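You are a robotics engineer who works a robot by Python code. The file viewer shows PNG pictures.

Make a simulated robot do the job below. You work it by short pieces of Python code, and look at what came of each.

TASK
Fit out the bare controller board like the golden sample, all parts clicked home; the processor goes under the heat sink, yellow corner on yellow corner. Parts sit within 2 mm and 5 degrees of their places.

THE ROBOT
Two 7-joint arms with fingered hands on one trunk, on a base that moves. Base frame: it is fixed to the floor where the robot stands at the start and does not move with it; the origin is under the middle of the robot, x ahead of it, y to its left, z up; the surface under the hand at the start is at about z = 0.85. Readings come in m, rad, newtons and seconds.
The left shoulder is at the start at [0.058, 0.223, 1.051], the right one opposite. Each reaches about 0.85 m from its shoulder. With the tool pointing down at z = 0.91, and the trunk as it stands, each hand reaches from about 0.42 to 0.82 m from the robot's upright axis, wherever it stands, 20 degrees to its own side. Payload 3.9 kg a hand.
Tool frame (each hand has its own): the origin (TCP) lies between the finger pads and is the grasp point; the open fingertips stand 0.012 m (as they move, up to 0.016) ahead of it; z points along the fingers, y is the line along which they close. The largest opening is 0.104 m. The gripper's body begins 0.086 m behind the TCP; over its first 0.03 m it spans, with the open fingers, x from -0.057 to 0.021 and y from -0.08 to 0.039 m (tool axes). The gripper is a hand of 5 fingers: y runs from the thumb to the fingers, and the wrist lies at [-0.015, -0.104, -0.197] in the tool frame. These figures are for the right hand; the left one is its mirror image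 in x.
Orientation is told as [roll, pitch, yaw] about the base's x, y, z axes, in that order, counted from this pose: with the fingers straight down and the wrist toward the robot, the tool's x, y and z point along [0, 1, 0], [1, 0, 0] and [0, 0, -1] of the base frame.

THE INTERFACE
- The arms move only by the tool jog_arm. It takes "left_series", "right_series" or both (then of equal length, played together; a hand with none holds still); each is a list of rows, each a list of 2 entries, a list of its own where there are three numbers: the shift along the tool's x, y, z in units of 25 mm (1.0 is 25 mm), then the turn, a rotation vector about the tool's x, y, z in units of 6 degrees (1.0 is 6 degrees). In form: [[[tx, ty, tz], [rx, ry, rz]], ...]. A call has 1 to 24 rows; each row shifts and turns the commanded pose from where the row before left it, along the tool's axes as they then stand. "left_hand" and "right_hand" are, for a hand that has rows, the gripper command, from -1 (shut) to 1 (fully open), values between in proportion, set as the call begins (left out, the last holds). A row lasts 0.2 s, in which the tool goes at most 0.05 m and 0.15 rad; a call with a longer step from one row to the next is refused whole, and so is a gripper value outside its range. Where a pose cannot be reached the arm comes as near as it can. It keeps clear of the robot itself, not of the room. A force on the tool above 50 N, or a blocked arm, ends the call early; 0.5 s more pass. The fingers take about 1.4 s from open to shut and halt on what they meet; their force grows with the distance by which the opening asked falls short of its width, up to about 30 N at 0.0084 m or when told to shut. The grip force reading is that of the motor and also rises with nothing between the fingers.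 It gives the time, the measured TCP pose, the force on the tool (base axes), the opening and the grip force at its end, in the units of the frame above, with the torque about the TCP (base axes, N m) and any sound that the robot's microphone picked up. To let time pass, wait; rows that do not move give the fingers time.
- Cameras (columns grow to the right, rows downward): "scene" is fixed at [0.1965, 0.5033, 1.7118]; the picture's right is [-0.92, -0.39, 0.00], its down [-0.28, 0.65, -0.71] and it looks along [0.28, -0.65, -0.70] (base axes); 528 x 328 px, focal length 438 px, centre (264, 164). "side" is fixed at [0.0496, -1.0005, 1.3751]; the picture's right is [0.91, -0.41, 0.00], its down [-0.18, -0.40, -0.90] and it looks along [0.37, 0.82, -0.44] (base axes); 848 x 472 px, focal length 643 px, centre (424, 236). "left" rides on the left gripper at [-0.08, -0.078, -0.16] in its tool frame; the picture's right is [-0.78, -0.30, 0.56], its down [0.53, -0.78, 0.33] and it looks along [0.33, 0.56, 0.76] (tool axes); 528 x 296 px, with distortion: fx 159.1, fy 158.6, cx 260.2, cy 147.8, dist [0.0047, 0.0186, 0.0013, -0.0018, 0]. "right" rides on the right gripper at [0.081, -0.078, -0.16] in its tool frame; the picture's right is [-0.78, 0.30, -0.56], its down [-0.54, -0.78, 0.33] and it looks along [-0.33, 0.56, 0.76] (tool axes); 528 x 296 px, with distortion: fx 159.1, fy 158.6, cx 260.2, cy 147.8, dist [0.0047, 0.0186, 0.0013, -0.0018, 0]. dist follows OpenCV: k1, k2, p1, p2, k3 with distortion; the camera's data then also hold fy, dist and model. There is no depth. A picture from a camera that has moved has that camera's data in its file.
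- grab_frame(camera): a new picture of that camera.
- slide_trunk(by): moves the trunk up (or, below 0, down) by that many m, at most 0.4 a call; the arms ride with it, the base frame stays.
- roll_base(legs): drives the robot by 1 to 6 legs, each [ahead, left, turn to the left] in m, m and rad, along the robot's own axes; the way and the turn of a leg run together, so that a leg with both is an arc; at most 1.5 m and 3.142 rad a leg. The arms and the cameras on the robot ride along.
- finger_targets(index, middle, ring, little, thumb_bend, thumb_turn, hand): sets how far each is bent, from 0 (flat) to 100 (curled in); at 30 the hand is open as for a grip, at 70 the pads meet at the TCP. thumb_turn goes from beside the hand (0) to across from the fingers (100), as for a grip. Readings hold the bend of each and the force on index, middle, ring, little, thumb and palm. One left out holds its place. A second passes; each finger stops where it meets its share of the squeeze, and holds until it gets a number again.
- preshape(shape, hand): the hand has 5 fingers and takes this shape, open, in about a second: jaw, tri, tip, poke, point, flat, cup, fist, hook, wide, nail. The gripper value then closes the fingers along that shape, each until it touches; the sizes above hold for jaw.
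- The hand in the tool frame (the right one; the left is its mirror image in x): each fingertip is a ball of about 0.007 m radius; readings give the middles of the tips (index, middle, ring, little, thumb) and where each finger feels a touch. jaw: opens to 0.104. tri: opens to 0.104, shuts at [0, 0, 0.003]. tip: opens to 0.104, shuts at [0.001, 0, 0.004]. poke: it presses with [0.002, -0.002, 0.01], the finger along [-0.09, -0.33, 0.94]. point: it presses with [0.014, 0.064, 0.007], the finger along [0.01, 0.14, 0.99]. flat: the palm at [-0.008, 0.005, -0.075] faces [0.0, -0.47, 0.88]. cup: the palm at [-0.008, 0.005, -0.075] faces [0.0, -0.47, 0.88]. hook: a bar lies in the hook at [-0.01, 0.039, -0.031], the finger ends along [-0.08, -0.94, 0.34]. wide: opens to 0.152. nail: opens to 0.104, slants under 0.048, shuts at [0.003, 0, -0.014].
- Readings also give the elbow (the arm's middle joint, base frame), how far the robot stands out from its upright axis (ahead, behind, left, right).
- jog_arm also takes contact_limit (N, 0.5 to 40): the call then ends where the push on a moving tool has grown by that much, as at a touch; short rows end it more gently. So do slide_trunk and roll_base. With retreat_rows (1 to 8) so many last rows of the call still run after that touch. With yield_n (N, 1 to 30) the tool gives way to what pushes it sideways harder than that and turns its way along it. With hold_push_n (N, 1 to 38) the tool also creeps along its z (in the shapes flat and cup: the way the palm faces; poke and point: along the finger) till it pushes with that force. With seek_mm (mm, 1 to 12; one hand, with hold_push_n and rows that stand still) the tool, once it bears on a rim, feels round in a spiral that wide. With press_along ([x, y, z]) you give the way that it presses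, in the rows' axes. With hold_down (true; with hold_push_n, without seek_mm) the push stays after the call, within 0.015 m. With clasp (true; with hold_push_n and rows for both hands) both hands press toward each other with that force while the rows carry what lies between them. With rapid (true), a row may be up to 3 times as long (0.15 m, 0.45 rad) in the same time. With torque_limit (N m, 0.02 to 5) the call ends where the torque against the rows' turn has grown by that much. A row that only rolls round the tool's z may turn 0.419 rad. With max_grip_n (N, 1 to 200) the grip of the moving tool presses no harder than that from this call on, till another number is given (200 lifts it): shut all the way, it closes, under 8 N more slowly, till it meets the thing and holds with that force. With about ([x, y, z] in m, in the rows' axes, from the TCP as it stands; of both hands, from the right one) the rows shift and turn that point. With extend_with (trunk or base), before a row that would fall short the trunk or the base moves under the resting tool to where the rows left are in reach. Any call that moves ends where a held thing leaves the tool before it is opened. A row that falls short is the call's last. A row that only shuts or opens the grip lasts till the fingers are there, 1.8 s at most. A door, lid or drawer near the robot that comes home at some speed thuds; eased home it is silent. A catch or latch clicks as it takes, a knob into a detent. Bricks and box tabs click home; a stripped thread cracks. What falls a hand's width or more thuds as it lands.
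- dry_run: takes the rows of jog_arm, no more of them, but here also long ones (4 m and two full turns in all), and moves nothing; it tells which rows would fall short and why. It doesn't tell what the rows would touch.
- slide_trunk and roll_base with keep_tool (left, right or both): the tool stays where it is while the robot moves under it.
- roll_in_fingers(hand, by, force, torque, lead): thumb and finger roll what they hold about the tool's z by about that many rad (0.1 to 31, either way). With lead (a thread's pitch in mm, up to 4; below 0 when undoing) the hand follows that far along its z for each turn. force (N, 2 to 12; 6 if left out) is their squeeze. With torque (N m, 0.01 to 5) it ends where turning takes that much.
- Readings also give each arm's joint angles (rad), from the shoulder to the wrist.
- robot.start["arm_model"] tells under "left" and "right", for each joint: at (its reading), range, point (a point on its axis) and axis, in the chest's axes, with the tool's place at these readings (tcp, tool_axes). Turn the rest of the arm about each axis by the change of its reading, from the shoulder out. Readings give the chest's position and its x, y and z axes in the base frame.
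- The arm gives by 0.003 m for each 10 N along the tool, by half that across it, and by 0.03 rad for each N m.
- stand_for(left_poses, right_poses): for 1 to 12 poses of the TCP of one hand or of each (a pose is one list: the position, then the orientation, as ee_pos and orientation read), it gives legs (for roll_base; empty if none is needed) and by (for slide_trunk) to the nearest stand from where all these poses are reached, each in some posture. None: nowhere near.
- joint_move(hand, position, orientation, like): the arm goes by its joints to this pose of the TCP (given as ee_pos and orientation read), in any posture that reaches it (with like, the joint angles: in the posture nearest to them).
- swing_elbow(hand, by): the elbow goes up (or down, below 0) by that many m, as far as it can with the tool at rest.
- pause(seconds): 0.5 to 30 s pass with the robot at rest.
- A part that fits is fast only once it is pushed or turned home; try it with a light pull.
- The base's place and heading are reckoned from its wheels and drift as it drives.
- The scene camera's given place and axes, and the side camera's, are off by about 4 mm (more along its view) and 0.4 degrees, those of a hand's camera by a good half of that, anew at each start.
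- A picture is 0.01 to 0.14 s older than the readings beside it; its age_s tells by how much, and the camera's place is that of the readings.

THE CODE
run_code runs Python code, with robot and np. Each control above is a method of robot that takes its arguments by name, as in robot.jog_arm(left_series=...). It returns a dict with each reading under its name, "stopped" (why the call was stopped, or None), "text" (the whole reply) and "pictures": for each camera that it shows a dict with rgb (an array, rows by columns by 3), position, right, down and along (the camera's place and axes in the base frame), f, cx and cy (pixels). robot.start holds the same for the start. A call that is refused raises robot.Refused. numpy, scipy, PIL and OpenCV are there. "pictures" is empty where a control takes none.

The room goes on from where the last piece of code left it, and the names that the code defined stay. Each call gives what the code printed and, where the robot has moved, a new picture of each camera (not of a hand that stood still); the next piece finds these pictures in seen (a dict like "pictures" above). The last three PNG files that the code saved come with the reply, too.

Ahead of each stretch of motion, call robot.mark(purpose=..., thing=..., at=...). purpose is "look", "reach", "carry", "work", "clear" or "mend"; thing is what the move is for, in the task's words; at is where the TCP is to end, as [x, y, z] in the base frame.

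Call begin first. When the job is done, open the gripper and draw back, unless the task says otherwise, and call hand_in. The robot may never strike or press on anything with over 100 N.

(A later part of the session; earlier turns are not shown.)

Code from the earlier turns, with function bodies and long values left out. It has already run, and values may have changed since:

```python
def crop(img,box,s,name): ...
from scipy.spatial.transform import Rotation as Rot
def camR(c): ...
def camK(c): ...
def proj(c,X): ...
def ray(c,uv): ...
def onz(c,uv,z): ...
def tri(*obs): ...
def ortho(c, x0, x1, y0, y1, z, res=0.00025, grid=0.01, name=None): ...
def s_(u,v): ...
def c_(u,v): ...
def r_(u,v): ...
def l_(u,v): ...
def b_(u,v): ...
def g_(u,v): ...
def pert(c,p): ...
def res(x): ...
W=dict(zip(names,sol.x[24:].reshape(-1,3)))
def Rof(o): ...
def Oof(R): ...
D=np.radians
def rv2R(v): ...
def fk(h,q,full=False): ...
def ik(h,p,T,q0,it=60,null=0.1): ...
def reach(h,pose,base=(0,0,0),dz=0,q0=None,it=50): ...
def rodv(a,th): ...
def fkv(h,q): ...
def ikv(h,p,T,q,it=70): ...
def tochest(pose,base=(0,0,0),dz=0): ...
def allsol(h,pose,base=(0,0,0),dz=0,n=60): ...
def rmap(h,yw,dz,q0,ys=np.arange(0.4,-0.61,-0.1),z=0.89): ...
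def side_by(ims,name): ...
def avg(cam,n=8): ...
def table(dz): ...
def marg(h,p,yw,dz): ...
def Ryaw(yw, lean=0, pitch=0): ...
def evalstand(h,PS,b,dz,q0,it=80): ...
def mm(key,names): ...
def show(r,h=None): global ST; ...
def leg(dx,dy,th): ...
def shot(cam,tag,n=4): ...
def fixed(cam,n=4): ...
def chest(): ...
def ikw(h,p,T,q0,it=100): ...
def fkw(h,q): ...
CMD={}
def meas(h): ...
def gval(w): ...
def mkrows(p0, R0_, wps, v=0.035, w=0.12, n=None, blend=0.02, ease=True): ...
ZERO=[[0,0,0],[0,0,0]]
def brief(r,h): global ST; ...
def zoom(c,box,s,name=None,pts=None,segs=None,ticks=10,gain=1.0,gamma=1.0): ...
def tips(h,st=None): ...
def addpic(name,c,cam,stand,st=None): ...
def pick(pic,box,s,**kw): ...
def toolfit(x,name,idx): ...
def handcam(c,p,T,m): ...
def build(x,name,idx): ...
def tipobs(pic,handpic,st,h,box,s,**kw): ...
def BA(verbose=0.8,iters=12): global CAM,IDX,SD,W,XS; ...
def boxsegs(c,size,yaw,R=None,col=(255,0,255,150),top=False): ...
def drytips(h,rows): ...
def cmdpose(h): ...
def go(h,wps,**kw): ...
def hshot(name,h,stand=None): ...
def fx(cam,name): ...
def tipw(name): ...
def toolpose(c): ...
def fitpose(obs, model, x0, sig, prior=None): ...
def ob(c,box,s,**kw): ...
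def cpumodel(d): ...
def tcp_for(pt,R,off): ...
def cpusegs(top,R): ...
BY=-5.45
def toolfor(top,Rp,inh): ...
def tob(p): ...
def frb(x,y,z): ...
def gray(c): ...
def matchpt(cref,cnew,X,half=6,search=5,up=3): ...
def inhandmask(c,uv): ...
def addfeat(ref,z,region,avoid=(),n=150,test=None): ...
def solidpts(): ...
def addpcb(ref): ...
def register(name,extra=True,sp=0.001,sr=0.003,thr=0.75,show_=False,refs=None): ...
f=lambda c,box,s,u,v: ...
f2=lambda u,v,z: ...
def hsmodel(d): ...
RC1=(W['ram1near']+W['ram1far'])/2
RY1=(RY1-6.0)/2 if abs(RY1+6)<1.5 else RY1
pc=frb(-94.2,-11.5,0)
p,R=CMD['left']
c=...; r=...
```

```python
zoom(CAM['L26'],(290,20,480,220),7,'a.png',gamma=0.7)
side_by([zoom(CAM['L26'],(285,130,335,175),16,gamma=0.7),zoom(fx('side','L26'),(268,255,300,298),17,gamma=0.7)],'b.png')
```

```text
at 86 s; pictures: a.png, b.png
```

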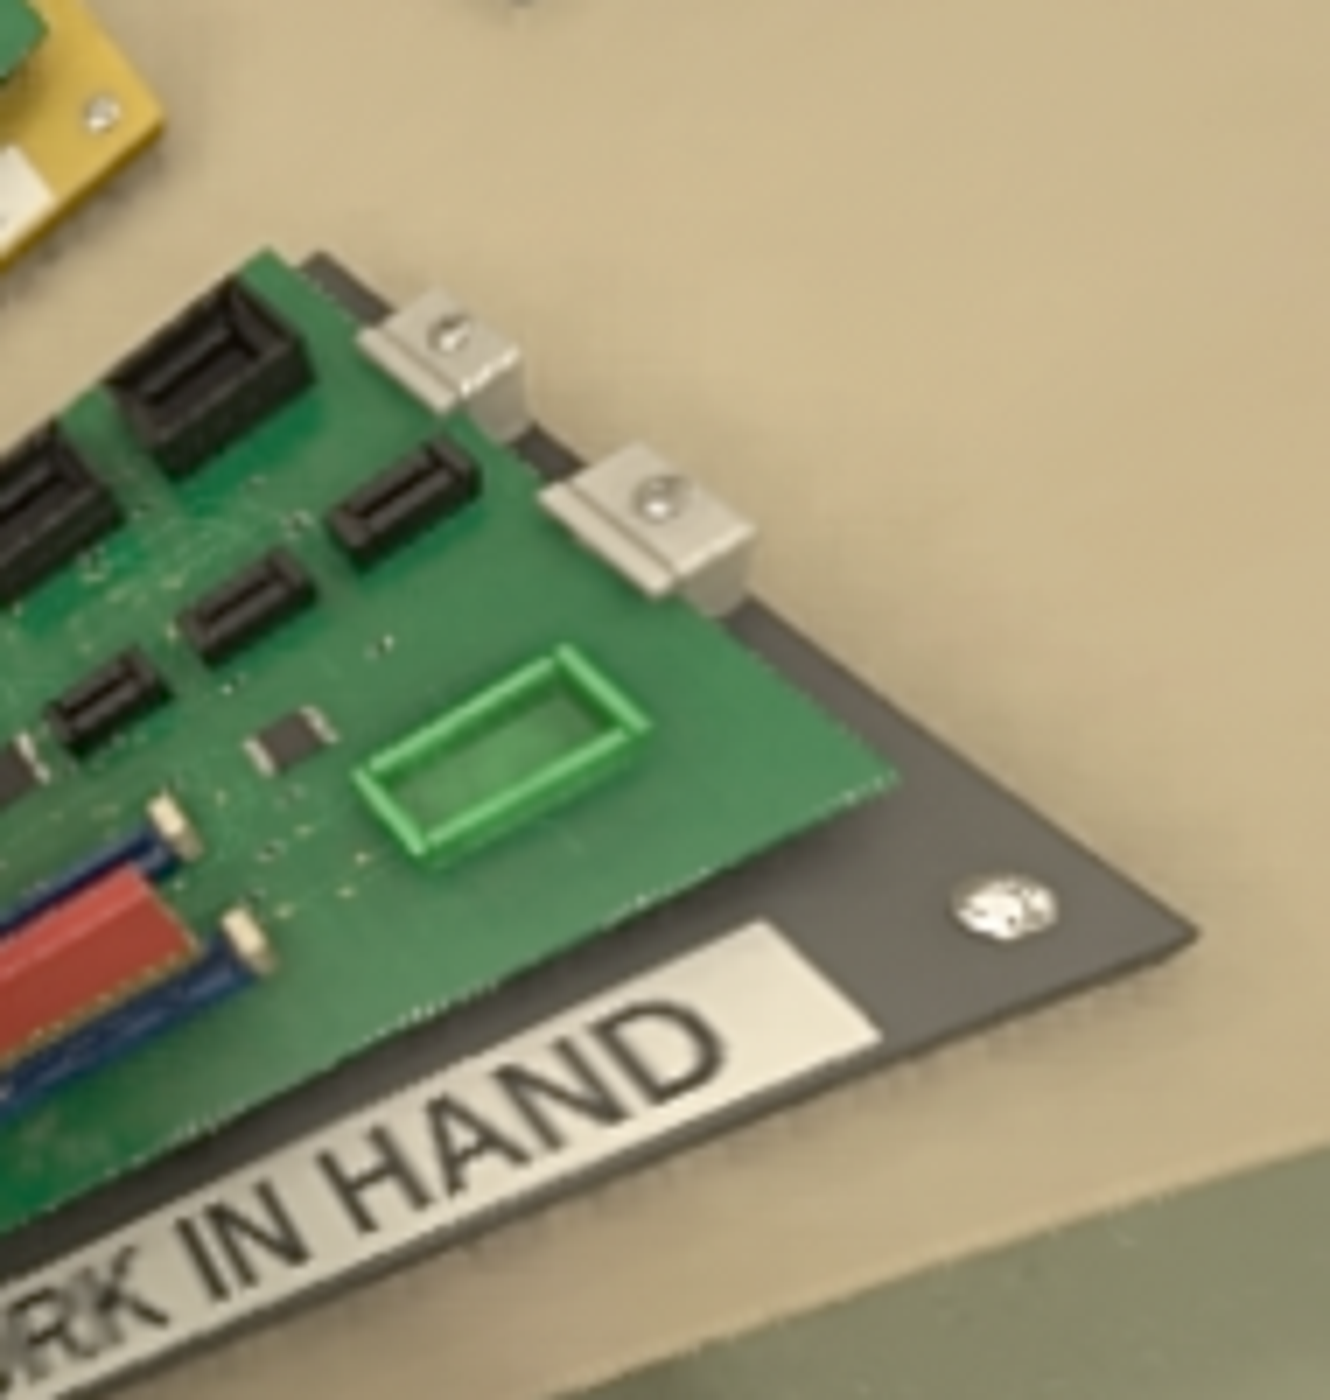

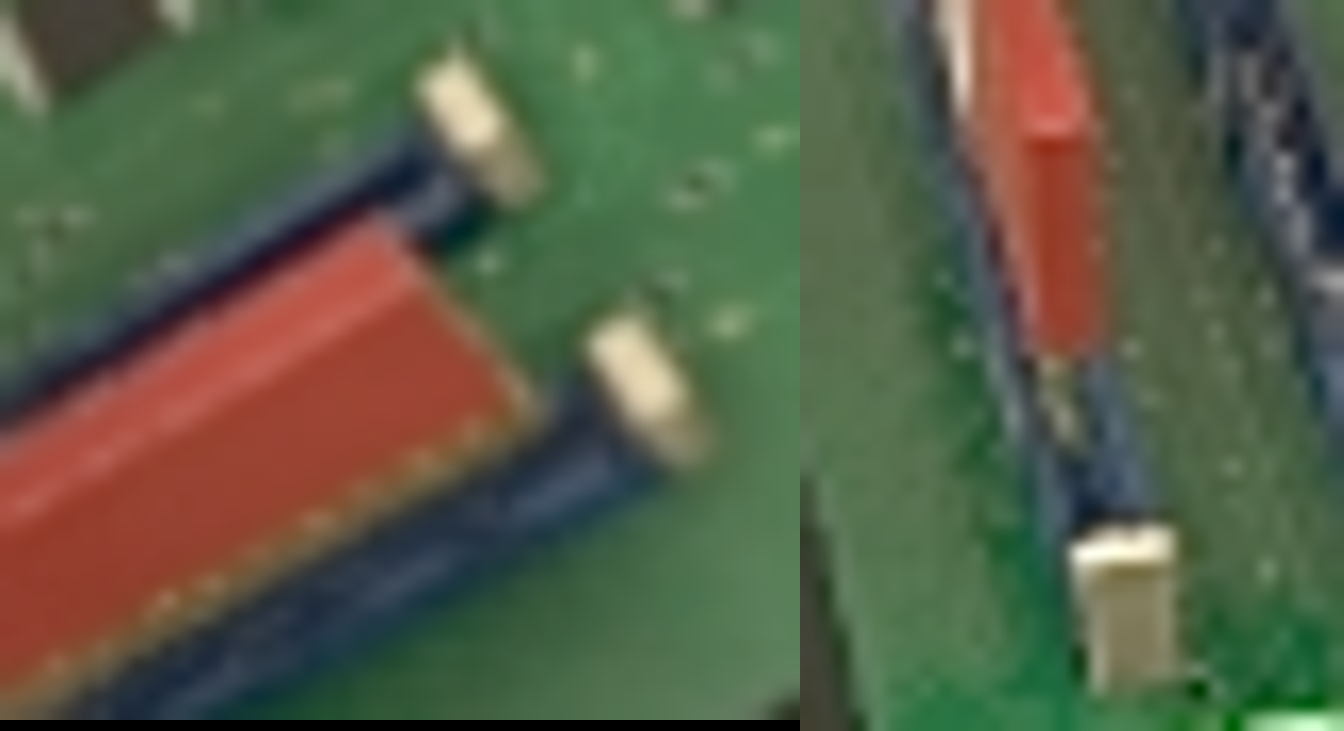

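```python
pick('L26',(215,90),8,capD=(497,125),chip2=(602,327),scrNL=(290,1138),pcbNL=(218,1040),gscrL=(42,168))
pick('L26',(290,20),7,gscrR=(100,113),gNR=(165,116),pcbFR=(266,247),baseFR=(322,251),clampR1=(449,332),clampR2=(660,497),pcbNR=(901,776),scrNR=(1006,907),baseNR=(1199,931),chip3=(290,741),pFL=(352,774),pFR=(565,643),pNR=(654,723),pNL=(421,859))
pick('L26',(285,130),16,postFR=(461,102),postNR=(636,370))
BA(1.0); SOCK=(W['studL']+W['studR'])/2
print([ (k,tob(W[k])) for k in('postNR','postNL','postFR','postFL','keyN','keyF')])
def rammodel(d):
    L,t,h1,h2,ly=d
    return dict(tL=np.array([0,L/2,0]),tR=np.array([0,-L/2,0]),tRF=np.array([t/2,-L/2,0]),tRN=np.array([-t/2,-L/2,0]),rR=np.array([0,-L/2,-h1]),rRN=np.array([-t/2,-L/2,-h1]),bR=np.array([0,-L/2,-h2]),bRN=np.array([-0.0008,-L/2,-h2]),lab=np.array([0,ly,0.0003]))
c=CAM['L26']
obs=ob(c,(285,130),16,tRF=(385,208),tRN=(420,270),rRN=(520,398),bRN=(545,412))+ob(c,(215,90),8,lab=(443,627))+ob(CAM['side'],(255,205),13,tL=(227,274),lab=(309,547))+ob(CAM['side'],(268,255),17,tR=(1058-800,130),rR=(1068-800,355),bR=(1072-800,440))
x=fitpose(obs,rammodel,np.array([0.206,-0.103,0.934,0,0,-0.09,0.133,0.0064,0.025,0.032,-0.0155]),np.array([1,1,1,1,1,1,0.0005,0.0005,0.002,0.002,0.0007])); print(x)
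Rc=rv2R(x[3:6]); print('rpy',np.degrees(Rot.from_matrix(Rc).as_euler('xyz')),'top',tob(x[:3]))
for s in(1,-1): print('tab end',tob(x[:3]+Rc@[0,s*x[6]/2,-x[9]]))
p,T=c['tool']; print('in tool',T.T@(x[:3]-p), np.degrees(Oof(T)),tob(p),tob(CMD['left'][0]))
```

```text
side [-13.2  -0.8  -1.2   3.2   0.2  -9.9] +- [1.5 1.6 1.1 1.4 1.5 1.3]
scene [ -0.4   3.1   6.5  -6.2  -1.4 -13.8] +- [2.  1.4 1.6 1.6 1.9 1.4]
left [ 0.  -1.8  0.5  2.7  1.8 -0.8] +- [0.4 0.4 0.4 1.2 1.2 1.4]
right [ 0.3  0.3  0.  -2.9 -2.7 -0.2] +- [1.8 1.8 2.5 3.6 3.6 5. ]
st0 [ -2.6   2.  -12. ] +- [0.7 0.9 1.3]
L1 [ 0.6 -1.1  0.1 -0.6 -0.8  0.1]
L2 [-0.   0.6 -0.4  0.5  0.2  0.5]
L3 [ 0.1  0.3  0.5  0.2 -0.1 -0.3]
L4 [-0.5  0.4  0.2  0.1  0.1 -0.4]
L9 [ 0.1 -0.  -0.   0.1 -0.1 -0. ]
L16 [ 0.5 -0.3 -0.1 -1.   0.   0.1]
L20 [-0.6  0.1 -0.4  0.1  0.  -0.2]
L24 [-0.3  0.  -0.  -0.1  0.2  0.1]
L26 [ 0.5 -0.1  0.6 -0.4 -0.2  0.2]
  off cpuFL L3 [-1.2  0.2]
  off r1NL L16 [-1.6 -1. ]
tips [[0.8, -0.1], [-0.2, 0.7], [-1.1, 0.7], [0.3, 0.1], [-0.1, 0.1], [-0.4, -0.1], [0.4, -0.6], [0.7, -0.1], [-0.2, 0.2], [0.2, 0.4], [-0.4, 0.1], [-0.5, 0.2]]
rms px 0.26863347353021966
[('postNR', array([-94.6, -84. , 895.6])), ('postNL', array([-94.1,  60.8, 895.6])), ('postFR', array([-67.6, -84.1, 896.3])), ('postFL', array([-67.1,  61.6, 894.5])), ('keyN', array([-94.2, -26.6, 888.6])), ('keyF', array([-67.3, -26.5, 886.8]))]
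res [[-0.2, 0.1], [0.0, 0.3], [0.6, -0.0], [0.4, 0.2], [0.3, 0.4], [0.0, -0.3], [0.3, -0.1], [0.6, -0.4], [0.3, -0.1], [0.2, -0.2]]
sd [ 0.3  0.3  0.5  8.3 19.7  5.1  0.5  0.5  0.7  0.8  0.5]
[ 0.2067 -0.1028  0.9341  0.0034  0.0728 -0.1072  0.1329  0.0058  0.0223  0.0305 -0.0152]
rpy [-0.0305  4.1714 -6.1454] top [-94.  -11.  934.1]
tab end [-95.4  55.5 903.6]
tab end [-97.  -77.5 903.7]
in tool [ 0.0003 -0.0007 -0.0047] [ 0.1368 -0.1075 -5.7131] [-93.3 -11.3 929.4] [-94.3 -11.4 928. ]
at 86 s; pictures: none, as the robot has not moved
```

```python
def correct(h,pivot,dR,dp):
    p,R=CMD[h]; return np.array(pivot)+dR@(p-np.array(pivot))+np.array(dp),dR@R
Rb=rv2R([0,0,D(BY)])
tab=x[:3]+Rc@[0,0,-x[9]]; act=c['tool'][0]-CMD['left'][0]
dR=rv2R([0,0,D(0.5)])@rv2R(Rb@[0,D(-3.3),0])
pn,Rn=correct('left',tab-act,dR,Rb@[0.0017,-0.0005,-0.008])
r=go('left',[(pn,Rn)],v=0.004,w=0.02)
r=go('left',[(pn+[0,0,-0.013],Rn)],v=0.002,contact_limit=5,ease=False)
c=hshot('L27','left')
side_by([zoom(c,(255,130,335,205),11,gamma=0.7),zoom(fx('side','L27'),(262,228,312,300),13,gamma=0.7)],'a.png')
```

```text
stopped: None | t: 87.0 | ee_pos: [0.2073, -0.1035, 0.9213] | orientation: [0.0, -0.057, -0.087] | contact_force: [0.1, 0.1, 0.1] | moment: [0.02, 0.01, -0.03] | gripper_width: 0.0001 | gripper_force: 15.1 | bend: [69.0, 70.0, 100.0, 100.0, 69.0, 100.0] | finger forces: [8.2, 6.8, 0.0, 0.0, 15.0, 0.1] | fingertips: [[-0.0089, 0.007, 0.0045], [0.0093, 0.007, 0.0039], [0.025, -0.0042, -0.0652], [0.0373, -0.0064, -0.0695], [-0.0012, -0.0087, 0.0031]] | touch: [[-0.0091, 0.0022, 0.0044], [0.0087, 0.0029, 0.0044], -, -, [-0.0007, -0.0043, 0.0029]] | joint angles: [2.243, 0.103, -1.747, 2.091, 1.449, -1.714, 2.325] | left joints allow a turn about the tool's z of: [4.887, -1.222]
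  miss mm [0.8 0.1 1.2] deg [ 0.    0.03 -0.03] rows 5
stopped: stopped in row 7 (left hand): the force on the tool changed by as much as was asked; the commanded pose now lies on the row's line, as far along as the tool got | t: 88.9 | ee_pos: [0.2069, -0.1037, 0.9124] | orientation: [0.004, -0.056, -0.083] | contact_force: [1.2, 0.6, -0.2] | moment: [-0.04, -0.03, 0.01] | gripper_width: 0.0 | gripper_force: 15.2 | bend: [69.0, 70.0, 100.0, 100.0, 69.0, 100.0] | finger forces: [8.4, 7.1, 0.0, 0.0, 14.3, 0.0] | fingertips: [[-0.0079, 0.0067, 0.0052], [0.0093, 0.007, 0.0039], [0.025, -0.0042, -0.0652], [0.0373, -0.0064, -0.0695], [-0.0004, -0.0085, 0.0031]] | touch: [[-0.0077, 0.0019, 0.0039], [0.0096, 0.0021, 0.0036], -, -, [0.0002, -0.0039, 0.003]] | joint angles: [2.227, 0.096, -1.763, 2.094, 1.428, -1.709, 2.339] | left joints allow a turn about the tool's z of: [4.887, -1.222] | heard: snap | stopped in row 7 (left hand): the force on the tool changed by as much as was asked; the commanded pose now lies on the row's line, as far along as the tool got
  miss mm [ 0.4 -0.1  5.3] deg [0.24 0.07 0.21] rows 7
  cmd now [ 0.2066 -0.1035  0.9125] [ 0.02 -3.32 -4.97]
at 89 s; pictures: scene, left, side, a.png
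```

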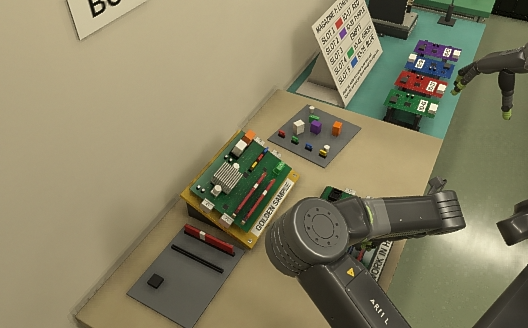

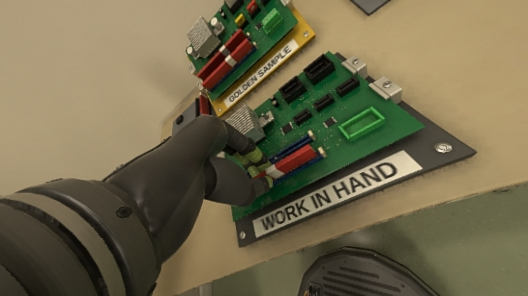

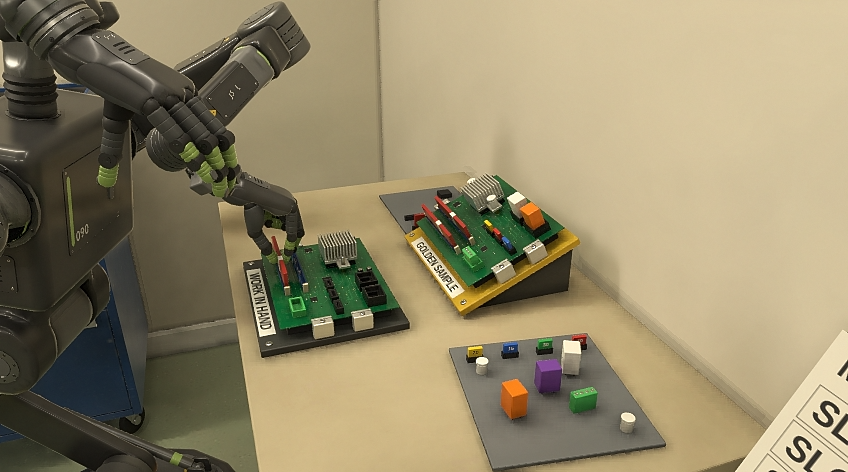

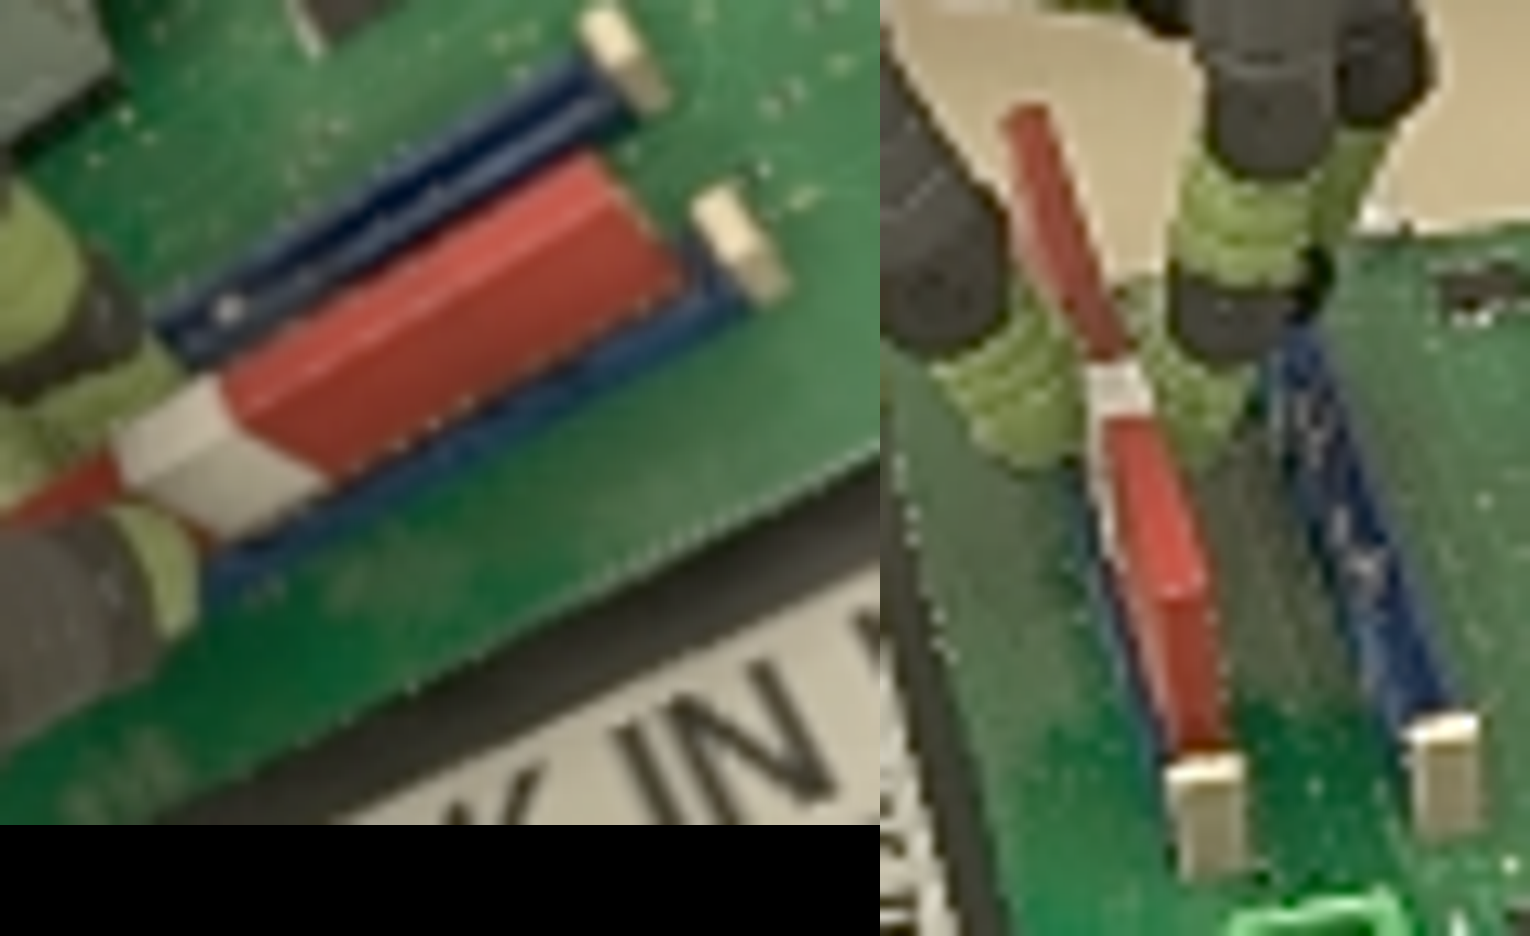

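```python
p,R=CMD['left']
robot.mark(purpose='work',thing='first memory module',at=(p+[0,0,-0.002]).tolist())
r=go('left',[(p+[0,0,-0.012],R)],v=0.002,contact_limit=16,ease=False)
c=hshot('L28','left'); addpcb('L26'); c=register('L28')
def ramsegs(top,R): return boxsegs(top-R@[0,0,0.0115],[0.0062,0.133,0.023],0,R=R)
sg=ramsegs(frb(-94.3,-11.6,915.2),Rb)
side_by([zoom(c,(255,130,335,205),11,gamma=0.7,segs=sg),zoom(fx('side','L28'),(262,228,312,300),13,gamma=0.7,segs=sg)],'a.png')
```

```text
stopped: stopped in row 7 (left hand): the force on the tool changed by as much as was asked; the commanded pose now lies on the row's line, as far along as the tool got | t: 90.9 | ee_pos: [0.2071, -0.1039, 0.9119] | orientation: [-0.003, -0.062, -0.085] | contact_force: [-0.2, -0.3, 3.3] | moment: [0.02, 0.03, 0.01] | gripper_width: 0.0 | gripper_force: 14.6 | bend: [70.0, 70.0, 100.0, 100.0, 69.0, 100.0] | finger forces: [7.6, 7.8, 0.0, 0.0, 15.5, 0.0] | fingertips: [[-0.0075, 0.0059, 0.0041], [0.0093, 0.007, 0.0039], [0.025, -0.0042, -0.0652], [0.0373, -0.0064, -0.0695], [-0.0004, -0.0085, 0.0031]] | touch: [[-0.0081, 0.0012, 0.0029], [0.0095, 0.0013, 0.0032], -, -, [0.0001, -0.0045, 0.0031]] | joint angles: [2.224, 0.096, -1.763, 2.1, 1.417, -1.71, 2.346] | left joints allow a turn about the tool's z of: [4.887, -1.222] | stopped in row 7 (left hand): the force on the tool changed by as much as was asked; the commanded pose now lies on the row's line, as far along as the tool got
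  miss mm [ 0.5 -0.4 11.4] deg [-0.21 -0.21  0.09] rows 7
  cmd now [ 0.2066 -0.1035  0.9104] [ 0.02 -3.32 -4.97]
features 27
registered L28 36 pts, median px 0.17 shift mm [ 0.9 -0.7  0.1] mrad [ 0.6 -1.3  0.7] tcp [ 0.2077 -0.1044  0.9112] - cmd [ 1.1 -0.9  0.7]
at 91 s; pictures: scene, side, a.png
```

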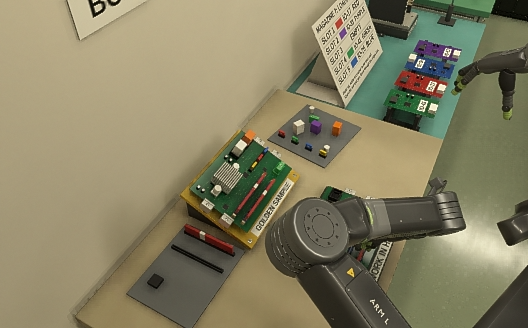

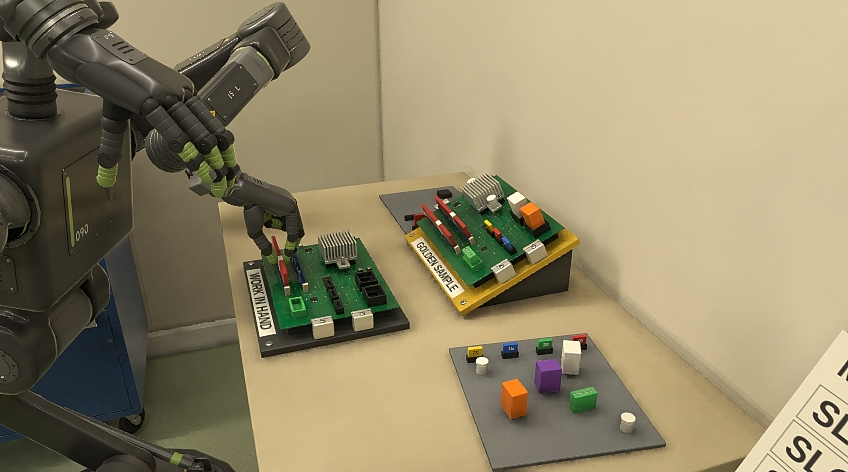

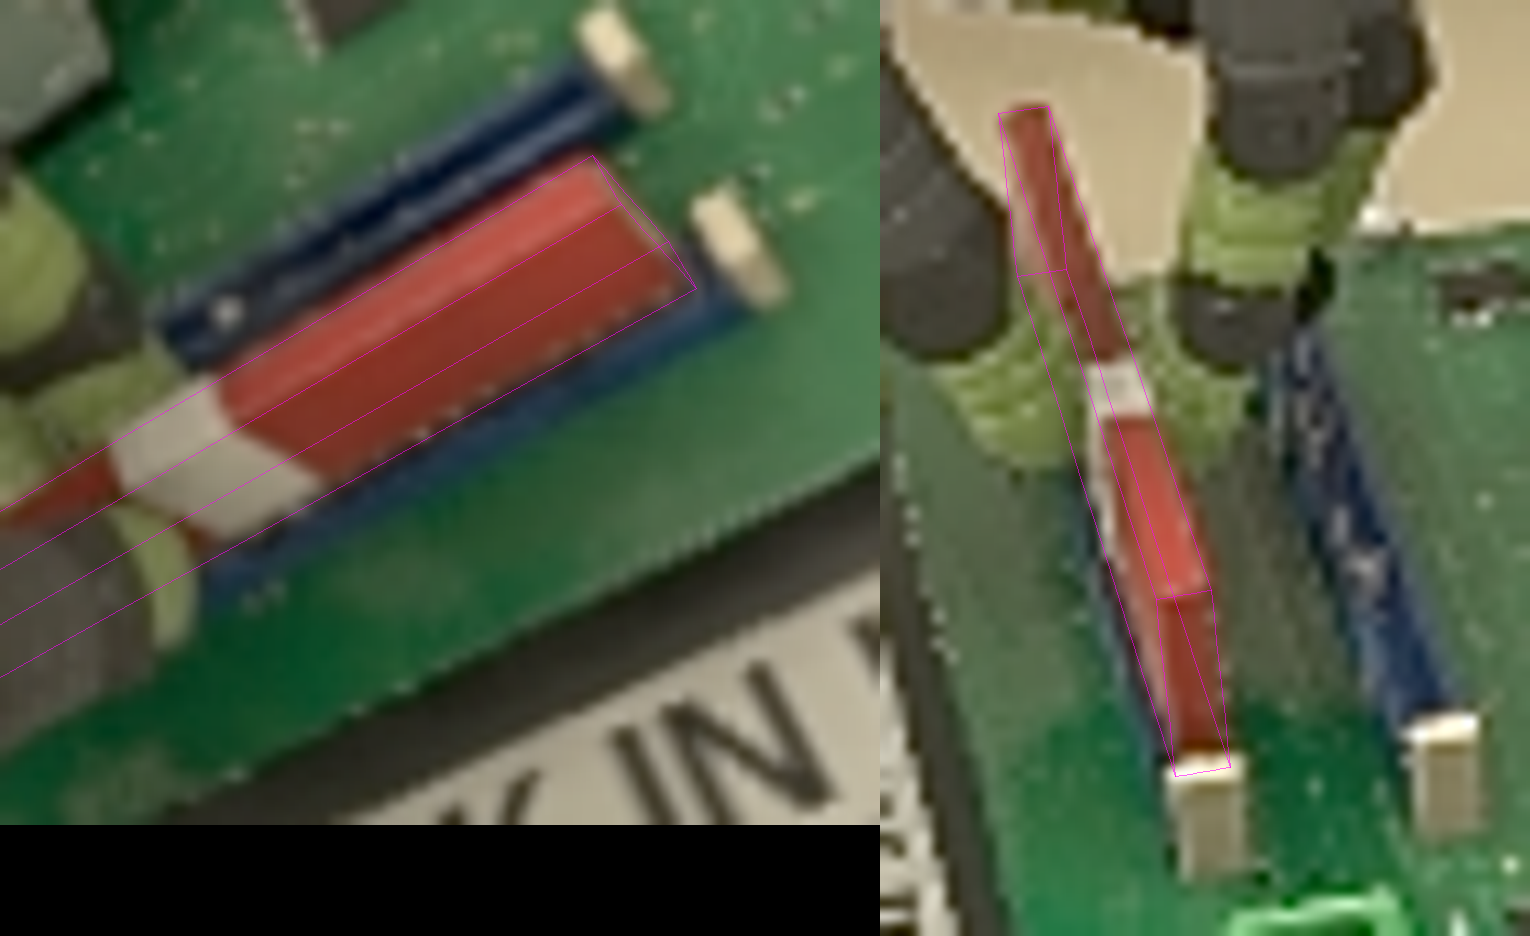

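```python
p,R=CMD['left']
r=go('left',[(p+[0,0,0.004],R)],n=2,still=3,ease=False)
c=hshot('L29','left')
side_by([zoom(fx('side',k),(262,228,312,300),11,gamma=0.7,segs=sg) for k in('L28','L29')],'a.png')
```

```text
stopped: None | t: 92.1 | ee_pos: [0.2068, -0.1036, 0.9127] | orientation: [0.004, -0.059, -0.084] | contact_force: [1.4, -2.0, -6.0] | mean force: [0.9, -1.19, -4.86] | moment: [0.03, -0.01, -0.01] | gripper_width: 0.0 | gripper_force: 14.8 | bend: [69.0, 70.0, 100.0, 100.0, 70.0, 100.0] | finger forces: [7.3, 7.6, 0.1, 0.1, 13.4, 0.0] | fingertips: [[-0.0085, 0.0069, 0.0041], [0.0093, 0.007, 0.0039], [0.025, -0.0042, -0.0652], [0.0373, -0.0064, -0.0695], [-0.0004, -0.0085, 0.0031]] | touch: [[-0.0073, 0.002, 0.0044], [0.0091, 0.0026, 0.0038], -, -, [0.0, -0.0039, 0.0034]] | joint angles: [2.225, 0.096, -1.759, 2.098, 1.424, -1.714, 2.342] | left joints allow a turn about the tool's z of: [4.887, -1.222]
  miss mm [ 0.2 -0.1 -1.8] deg [ 0.21 -0.07  0.17] rows 5
at 92 s; pictures: scene, side, a.png
```

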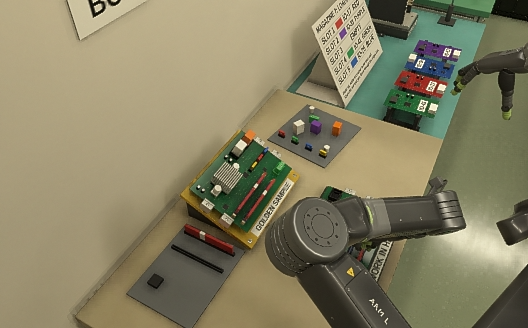

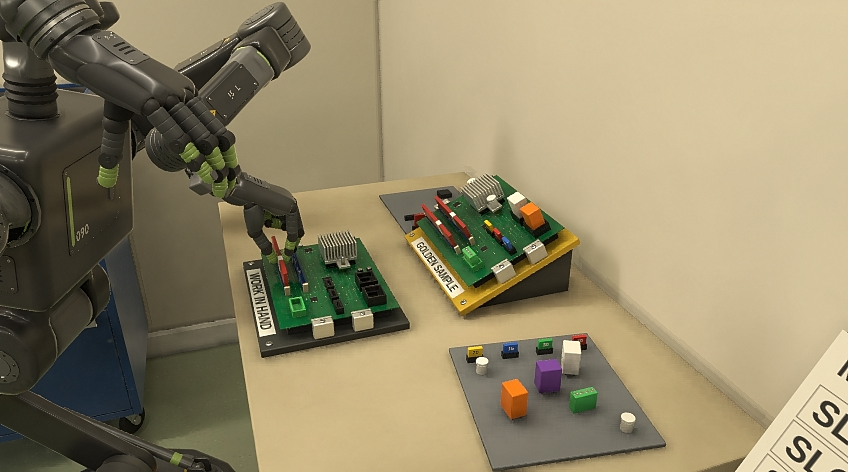

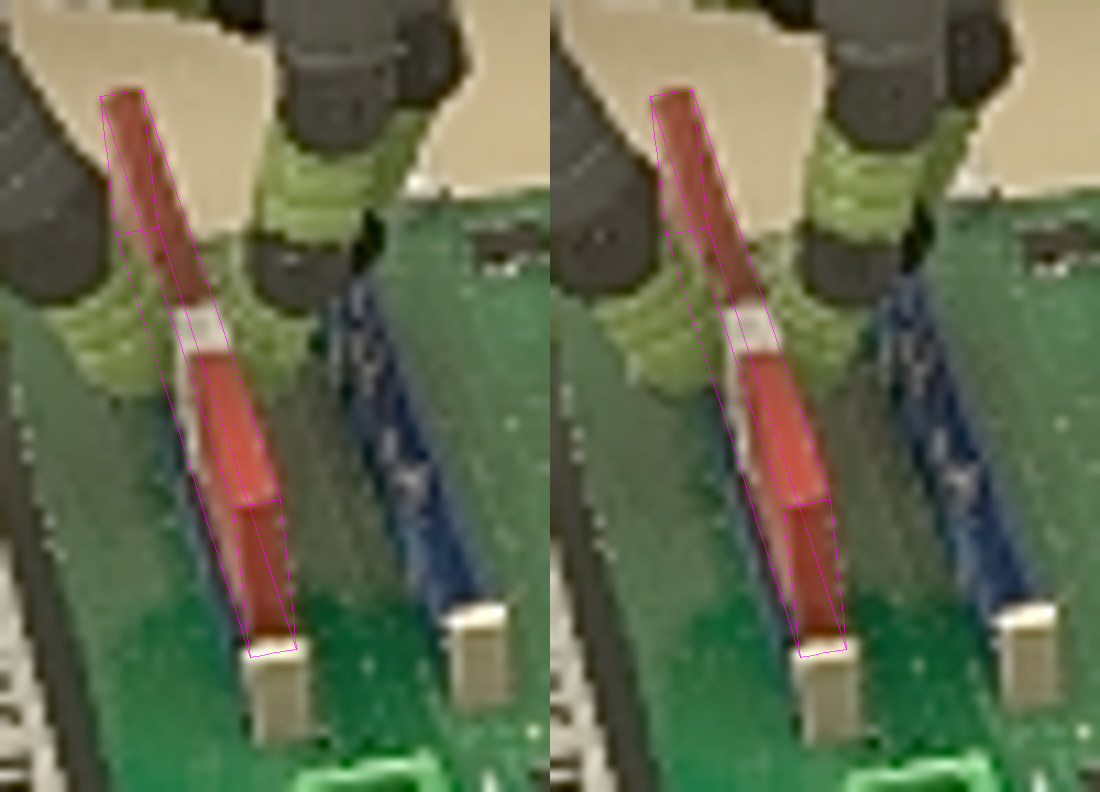

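```python
p,T=CAM['L26']['tool']; cs=CAM['side']
def onplane(c,uv,p0,n):
    v=ray(c,uv); return c['position']+v*((p0-c['position'])@n)/(v@n)
for nm,x0,pts in(('thumb',0,[(435,905),(420,865),(388,845),(362,790),(335,755),(313,725),(302,650),(300,575),(300,550),(250,545),(232,530)]),('thumb in',0,[(455,815),(430,765),(403,720),(415,660),(420,600)]),('finger',0.009,[(560,905),(600,850),(640,770),(657,740),(640,640),(625,560),(600,520),(560,480)])):
    print(nm,[np.round((T.T@(onplane(cs,(195+u/6,100+v/6),p+T[:,0]*x0,T[:,0])-p))[1:]*1000).tolist() for u,v in pts])
# golden frame
gx_=W['gpcbFL']-W['gpcbNL']+(W['gFL']-W['gNL'])+(W['gFR']-W['gNR']); gx_/=np.linalg.norm(gx_); gy_=W['gNL']-W['gNR']+W['gFL']-W['gFR']; gy_-=gx_*(gy_@gx_); gy_/=np.linalg.norm(gy_); gz_=np.cross(gx_,gy_)
GR=np.array([gx_,gy_,gz_]); go_=(W['gnutL']+W['gnutR'])/2; go_=go_-gz_*((go_-(W['gpcbFL']+W['gpcbNL'])/2)@gz_)
for k in('gNL','gFL','gclL1','gclL2','gnutL','gpcbNL'): print(k,np.round(GR@(W[k]-go_)*1000,1))
c24=CAM['L24']; print('clamp2 corners',[np.round(GR@(onplane(c24,(190+u/6,80+v/6),go_+gz_*0.003,gz_)-go_)*1000,1) for u,v in((337,207),(452,172),(325,175),(428,135))])
print(W['ram2near'],W['ram2far'],W['ram2lab'])
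for k in('ram2near','ram2far'): print(k,np.round(GR@(W[k]-go_)*1000,1))
zoom(CAM['L25'],(150,20,330,180),7,'a.png',gamma=0.7,pts=W)
```

```text
thumb [[-17.0, 6.0], [-20.0, -6.0], [-27.0, -13.0], [-32.0, -29.0], [-37.0, -40.0], [-41.0, -49.0], [-42.0, -69.0], [-40.0, -88.0], [-39.0, -95.0], [-50.0, -98.0], [-54.0, -102.0]]
thumb in [[-10.0, -19.0], [-14.0, -33.0], [-20.0, -47.0], [-15.0, -62.0], [-12.0, -78.0]]
finger [[15.0, 16.0], [27.0, 2.0], [39.0, -19.0], [44.0, -27.0], [42.0, -56.0], [40.0, -78.0], [35.0, -90.0], [26.0, -101.0]]
gNL [-146.1   83.9  -21. ]
gFL [ 61.9  83.9 -22.3]
gclL1 [-4.2 75.9  3.9]
gclL2 [-59.6  76.8   5.3]
gnutL [ 0.2 41.4 31.2]
gpcbNL [-116.1   68.7   -0.1]
clamp2 corners [array([-45.7,  77.9,   3. ]), array([-74.1,  80.4,   3. ]), array([-46.,  66.,   3.]), array([-73.1,  65.3,   3. ])]
[ 0.482  -0.0022  0.889 ] [ 0.6139 -0.0174  0.8887] [ 0.5633 -0.011   0.8907]
ram2near [-108.8  116.1  -11.2]
ram2far [ 11.3 114.5 -67.7]
at 92 s; pictures: a.png
```

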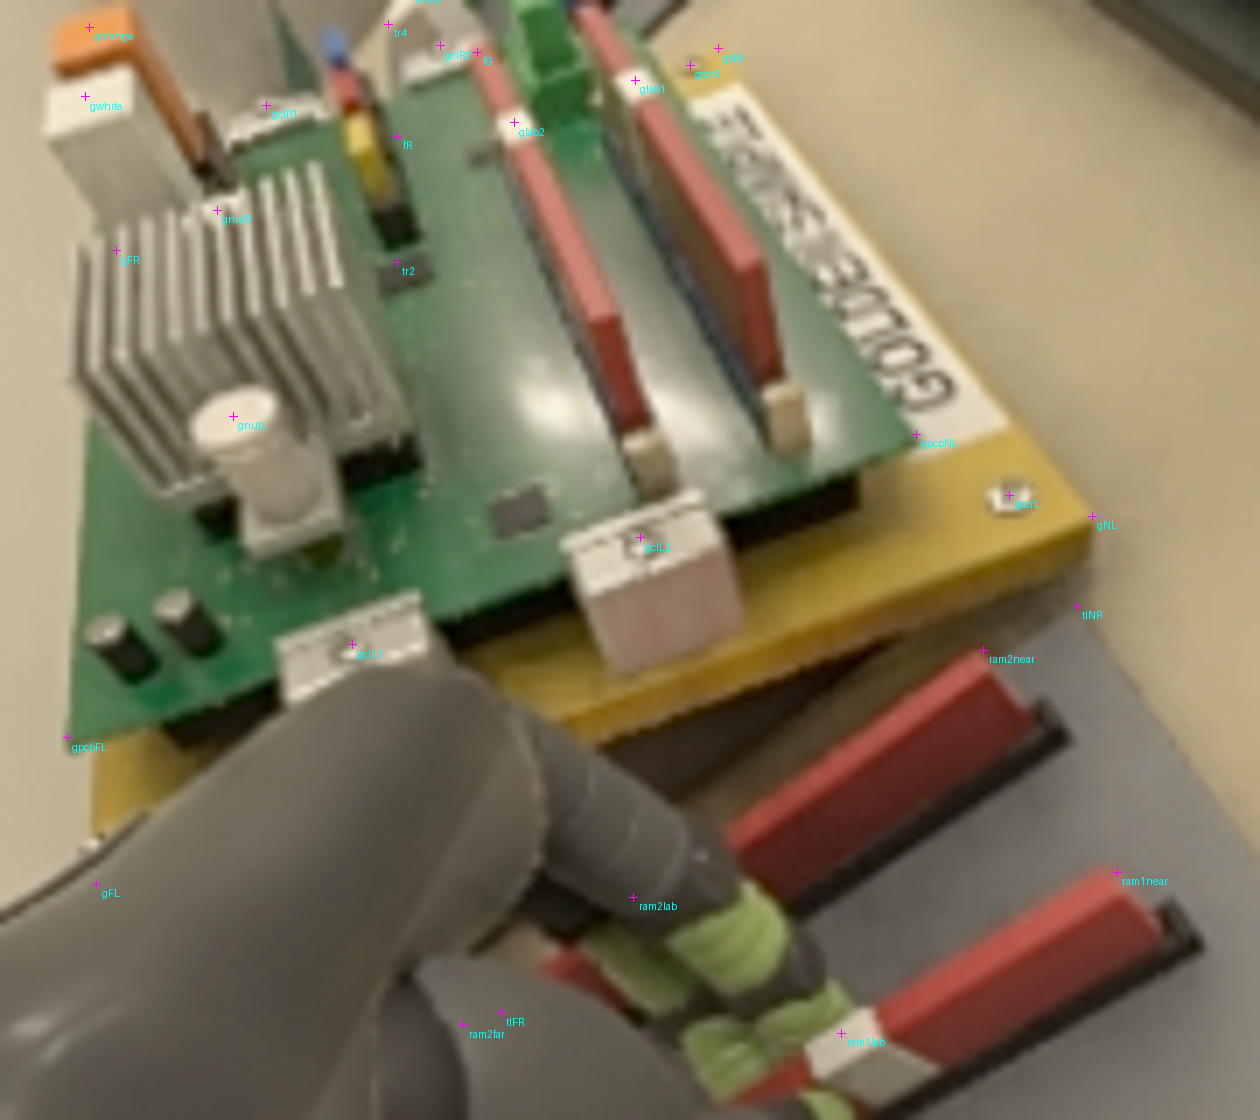

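```python
GB=[((-146,62),(-184,84),(-33,-21.5)),((-74,-46),(65,83),(-22,5)),((-18,10),(65,83),(-22,5)),((-117,53),(-170,70),(-22,0)),((-26,26),(-26,26),(0,41)),((-10,10),(26,51),(0,15)),((-8,8),(33,49),(0,31)),((20,42),(52,61),(0,11)),((-71,-63),(-78,56),(0,34)),((-98,-90),(-78,56),(0,34)),((-72,-62),(56,64),(0,15)),((10,35),(-155,-80),(0,41))]
def gdist(Pw):
    q=(Pw-go_)@GR.T*1000; d=[]
    for b in GB:
        lo=np.array([a[0] for a in b]); hi=np.array([a[1] for a in b]); d.append(np.linalg.norm(np.maximum(np.maximum(lo-q,q-hi),0),axis=-1))
    return np.min(d,0)
def handballs(w,h='left'):
    o=w/2*1000; ch=[[(0,-8.5-o,3,8),(0,-18-0.85*o,-14,9.5),(0,-30.5-0.55*o,-47,11),(0,-28-0.3*o,-69,14),(0,-27,-88,13)]]
    for xx in(-9,9): ch.append([(xx,7+o,4,7.5),(xx,19+0.85*o,-8,8),(xx,34+0.5*o,-32,9),(xx,30,-78,10)])
    for xx in(27,43): ch.append([(xx,-5,-60,8),(xx,0,-42,8),(xx,22,-42,9),(xx,25,-80,10)])
    for xx in(-8,15,40): ch.append([(xx,20,-90,16),(xx,-45,-116,17)])
    ch.append([(15,-60,-138,33),(15,-104,-197,45)]); ch.append([(-80,-78,-160,25),(-80,-88,-175,25)])
    B=np.vstack([np.linspace(a,b,6) for c_ in ch for a,b in zip(c_[:-1],c_[1:])])
    if h=='right': B[:,0]*=-1
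    return B
RC2=(W['ram2near']+W['ram2far'])/2; RY2=np.degrees(np.arctan2(*(W['ram2far']-W['ram2near'])[1::-1])); u2=rv2R([0,0,D(RY2)])[:,0]; print(RC2,RY2)
def clear(p,R,w):
    B=handballs(w); d=gdist(p+B[:,:3]@R.T/1000)-B[:,3]; i=d.argmin(); return round(d[i],1),np.round(B[i,:3])
for lean in(0,5,8,10,12,15):
    row=[]
    for off in(0,-5,-10,-15,-20,-30):
        R=Ryaw(RY2+90,lean); tipc=RC2+u2*off/1000; tipc[2]=0.8825
        p=tipc-R@[0,-0.0005,0.0036]; row.append(str(min(clear(p+R@[0,0,-s],R,0.010)[0] for s in(0,0.01,0.02)))+'/'+str(clear(p,R,0.0)[0]))
    print(lean,row,clear(p,R,0.01)[1])
```

```text
[ 0.548  -0.0098  0.8888] -6.5449014364897105
0 ['-3.4/-2.3', '-3.5/-1.1', '-6.5/-4.5', '-8.8/-7.1', '-8.7/-6.1', '-7.4/-5.0'] [  0. -31. -40.]
5 ['-0.7/0.6', '-0.5/2.1', '-3.1/-0.6', '-4.8/-2.2', '-4.8/-1.7', '-3.0/-0.6'] [  0. -31. -40.]
8 ['0.8/2.6', '1.5/4.2', '-0.8/1.8', '-2.3/0.7', '-2.1/0.8', '-0.6/2.1'] [  0. -29. -34.]
10 ['2.2/4.1', '2.7/5.6', '0.9/3.4', '-0.6/2.4', '-0.3/2.5', '0.8/3.9'] [  0. -29. -34.]
12 ['3.3/5.8', '3.9/7.0', '2.5/5.1', '1.2/4.1', '1.5/4.3', '2.3/5.6'] [  0. -29. -34.]
15 ['5.0/8.0', '5.4/9.0', '4.8/7.7', '3.9/6.7', '4.2/6.9', '4.7/7.8'] [  0. -29. -34.]
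at 92 s; pictures: none, as the robot has not moved
```

```python
Rg=Ryaw(RY2+90,12); tipc=RC2-u2*0.004; tipc[2]=0.8825; pg=tipc-Rg@[0,-0.0005,0.0036]
ph=pg+Rg@[0,0,-0.028]
p,R=CMD['left']
wps=[(p+[0,0,0.04],R),([0.36,-0.02,0.965],Ryaw(35,3)),([0.50,0.022,0.95],Ryaw(76,10)),(ph,Rg)]
def pathposes(h,wps,**kw):
    rows,end=mkrows(*CMD[h],wps,**kw); p,R=CMD[h]; out=[]
    for t,rv in rows: p=p+R@np.array(t)*0.025; R=R@rv2R(np.array(rv)*D(6)); out.append((p,R))
    return out
q=np.array(ST['left_joint angles'])
for pp,RR in pathposes('left',wps,v=0.035,w=0.125)+[(pg,Rg)]:
    q,e,m=ikw('left',pp,RR,q,40); _,_,pts=fkw('left',q); fa=np.linspace(pts[3],pts[5],8)
    print(np.round(pp,3),clear(pp,RR,0.012)[0],'forearm',round(gdist(fa).min()-50),'margin',round(m,2),round(e,4),np.round(q,2))
go('left',wps+[(pg,Rg)],v=0.035,w=0.125,dry=True)
```

```text
[ 0.207 -0.103  0.928] 211.7 forearm 344 margin 0.43 0.0 [ 2.4   0.07 -1.85  2.08  1.54 -1.56  2.32]
[ 0.21  -0.102  0.951] 212.5 forearm 359 margin 0.45 0.0 [ 2.46  0.1  -1.84  2.07  1.6  -1.55  2.27]
[ 0.233 -0.089  0.956] 191.4 forearm 349 margin 0.45 0.0 [ 2.48  0.14 -1.88  2.04  1.64 -1.56  2.28]
[ 0.259 -0.075  0.958] 168.0 forearm 333 margin 0.44 0.0 [ 2.48  0.19 -1.93  2.01  1.67 -1.57  2.29]
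[ 0.284 -0.061  0.96 ] 145.6 forearm 311 margin 0.43 0.0 [ 2.49  0.23 -1.97  1.97  1.7  -1.58  2.3 ]
[ 0.31  -0.047  0.962] 124.5 forearm 290 margin 0.41 0.0 [ 2.48  0.27 -2.02  1.92  1.72 -1.6   2.31]
[ 0.336 -0.033  0.963] 106.9 forearm 269 margin 0.39 0.0 [ 2.48  0.31 -2.06  1.86  1.75 -1.62  2.31]
[ 0.361 -0.02   0.964] 92.3 forearm 250 margin 0.37 0.0 [ 2.47  0.33 -2.1   1.78  1.77 -1.64  2.31]
[ 0.384 -0.013  0.962] 79.3 forearm 232 margin 0.35 0.0 [ 2.45  0.35 -2.13  1.71  1.79 -1.65  2.33]
[ 0.407 -0.006  0.96 ] 68.9 forearm 215 margin 0.34 0.0 [ 2.42  0.36 -2.16  1.62  1.81 -1.67  2.35]
[0.429 0.001 0.958] 62.8 forearm 200 margin 0.32 0.0 [ 2.39  0.36 -2.18  1.52  1.83 -1.69  2.37]
[0.452 0.008 0.955] 54.7 forearm 184 margin 0.3 0.0 [ 2.35  0.36 -2.19  1.42  1.85 -1.71  2.38]
[0.475 0.015 0.953] 53.0 forearm 169 margin 0.27 0.0 [ 2.32  0.36 -2.21  1.3   1.87 -1.73  2.39]
[0.498 0.02  0.949] 45.3 forearm 155 margin 0.25 0.0 [ 2.27  0.34 -2.22  1.16  1.89 -1.76  2.39]
[0.521 0.01  0.933] 27.3 forearm 128 margin 0.24 0.0 [ 2.18  0.29 -2.2   0.98  1.89 -1.77  2.37]
[0.538 0.002 0.919] 14.7 forearm 108 margin 0.23 0.0 [ 2.11  0.24 -2.19  0.83  1.88 -1.77  2.35]
[ 0.545 -0.002  0.913] 12.6 forearm 99 margin 0.23 0.0 [ 2.08  0.21 -2.18  0.75  1.87 -1.78  2.33]
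[ 0.544 -0.008  0.886] 3.1 forearm 73 margin 0.26 0.0 [ 2.02  0.21 -2.16  0.76  1.84 -1.75  2.36]
every row is in reach
left fingertips at the last pose, as now bent (base frame): [[0.553, -0.003, 0.88], [0.536, -0.001, 0.88], [0.52, 0.004, 0.95], [0.508, 0.005, 0.955], [0.543, -0.018, 0.884]]
at 92 s; pictures: scene, side
```

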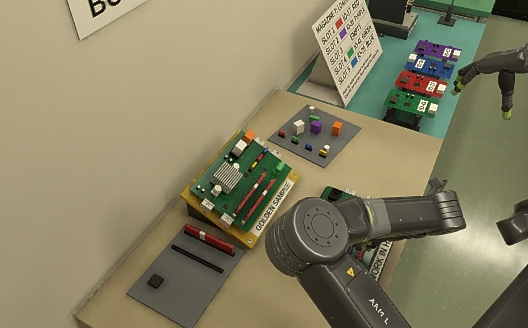

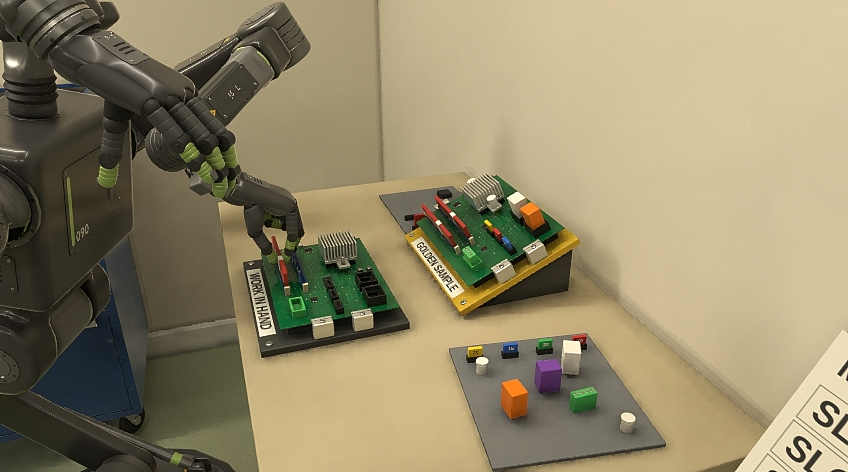

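```python
robot.mark(purpose='clear',thing='first memory module',at=(p+[0,0,0.04]).tolist())
r=go('left',[(p+[0,0,-0.0015],R)],grip=gval(0.013),n=1,still=2)
robot.mark(purpose='reach',thing='second memory module',at=pg.tolist())
r=go('left',wps,v=0.03,w=0.11)
c=hshot('L30','left')
zoom(c,(190,60,400,296),5,'a.png',gamma=0.7,pts={**W,**tipw('L30')})
zoom(fx('scene','L30'),(150,150,290,300),7,'b.png',gamma=0.7,pts=tipw('L30'))
```

```text
stopped: None | t: 93.2 | ee_pos: [0.2046, -0.1035, 0.914] | orientation: [0.0, -0.061, -0.084] | contact_force: [-0.1, -1.0, 0.3] | mean force: [0.28, -0.67, -0.22] | moment: [-0.02, 0.0, 0.02] | gripper_width: 0.0132 | gripper_force: 0.1 | bend: [65.0, 65.0, 99.0, 100.0, 65.0, 100.0] | finger forces: [0.0, 0.1, 0.0, 0.1, 0.0, 0.0] | fingertips: [[-0.0085, 0.0137, 0.0044], [0.0092, 0.0136, 0.0045], [0.0252, -0.0072, -0.0603], [0.0367, -0.0064, -0.0656], [-0.0003, -0.0144, 0.0039]] | joint angles: [2.227, 0.098, -1.758, 2.1, 1.426, -1.716, 2.344] | left joints allow a turn about the tool's z of: [4.887, -1.222]
  miss mm [-2.  0.  1.] deg [-0.03 -0.17  0.15] rows 3
stopped: None | t: 97.4 | ee_pos: [0.5442, -0.0036, 0.9108] | orientation: [0.001, 0.208, 1.457] | contact_force: [0.1, -0.7, -0.5] | moment: [0.0, 0.02, -0.02] | gripper_width: 0.0137 | gripper_force: 0.0 | bend: [65.0, 65.0, 95.0, 96.0, 65.0, 100.0] | finger forces: [0.0, 0.0, 0.0, 0.0, 0.0, 0.0] | fingertips: [[-0.0086, 0.0133, 0.0048], [0.0092, 0.0136, 0.0045], [0.0258, -0.0065, -0.0556], [0.037, -0.0078, -0.0621], [0.0001, -0.0151, 0.0029]] | joint angles: [2.03, 0.241, -2.04, 0.757, 1.745, -1.829, 2.344] | left joints allow a turn about the tool's z of: [3.665, -0.175]
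  miss mm [-0.6 -1.3 -2.5] deg [0.09 0.05 0.01] rows 19
at 97 s; pictures: scene, left, side, a.png, b.png
```

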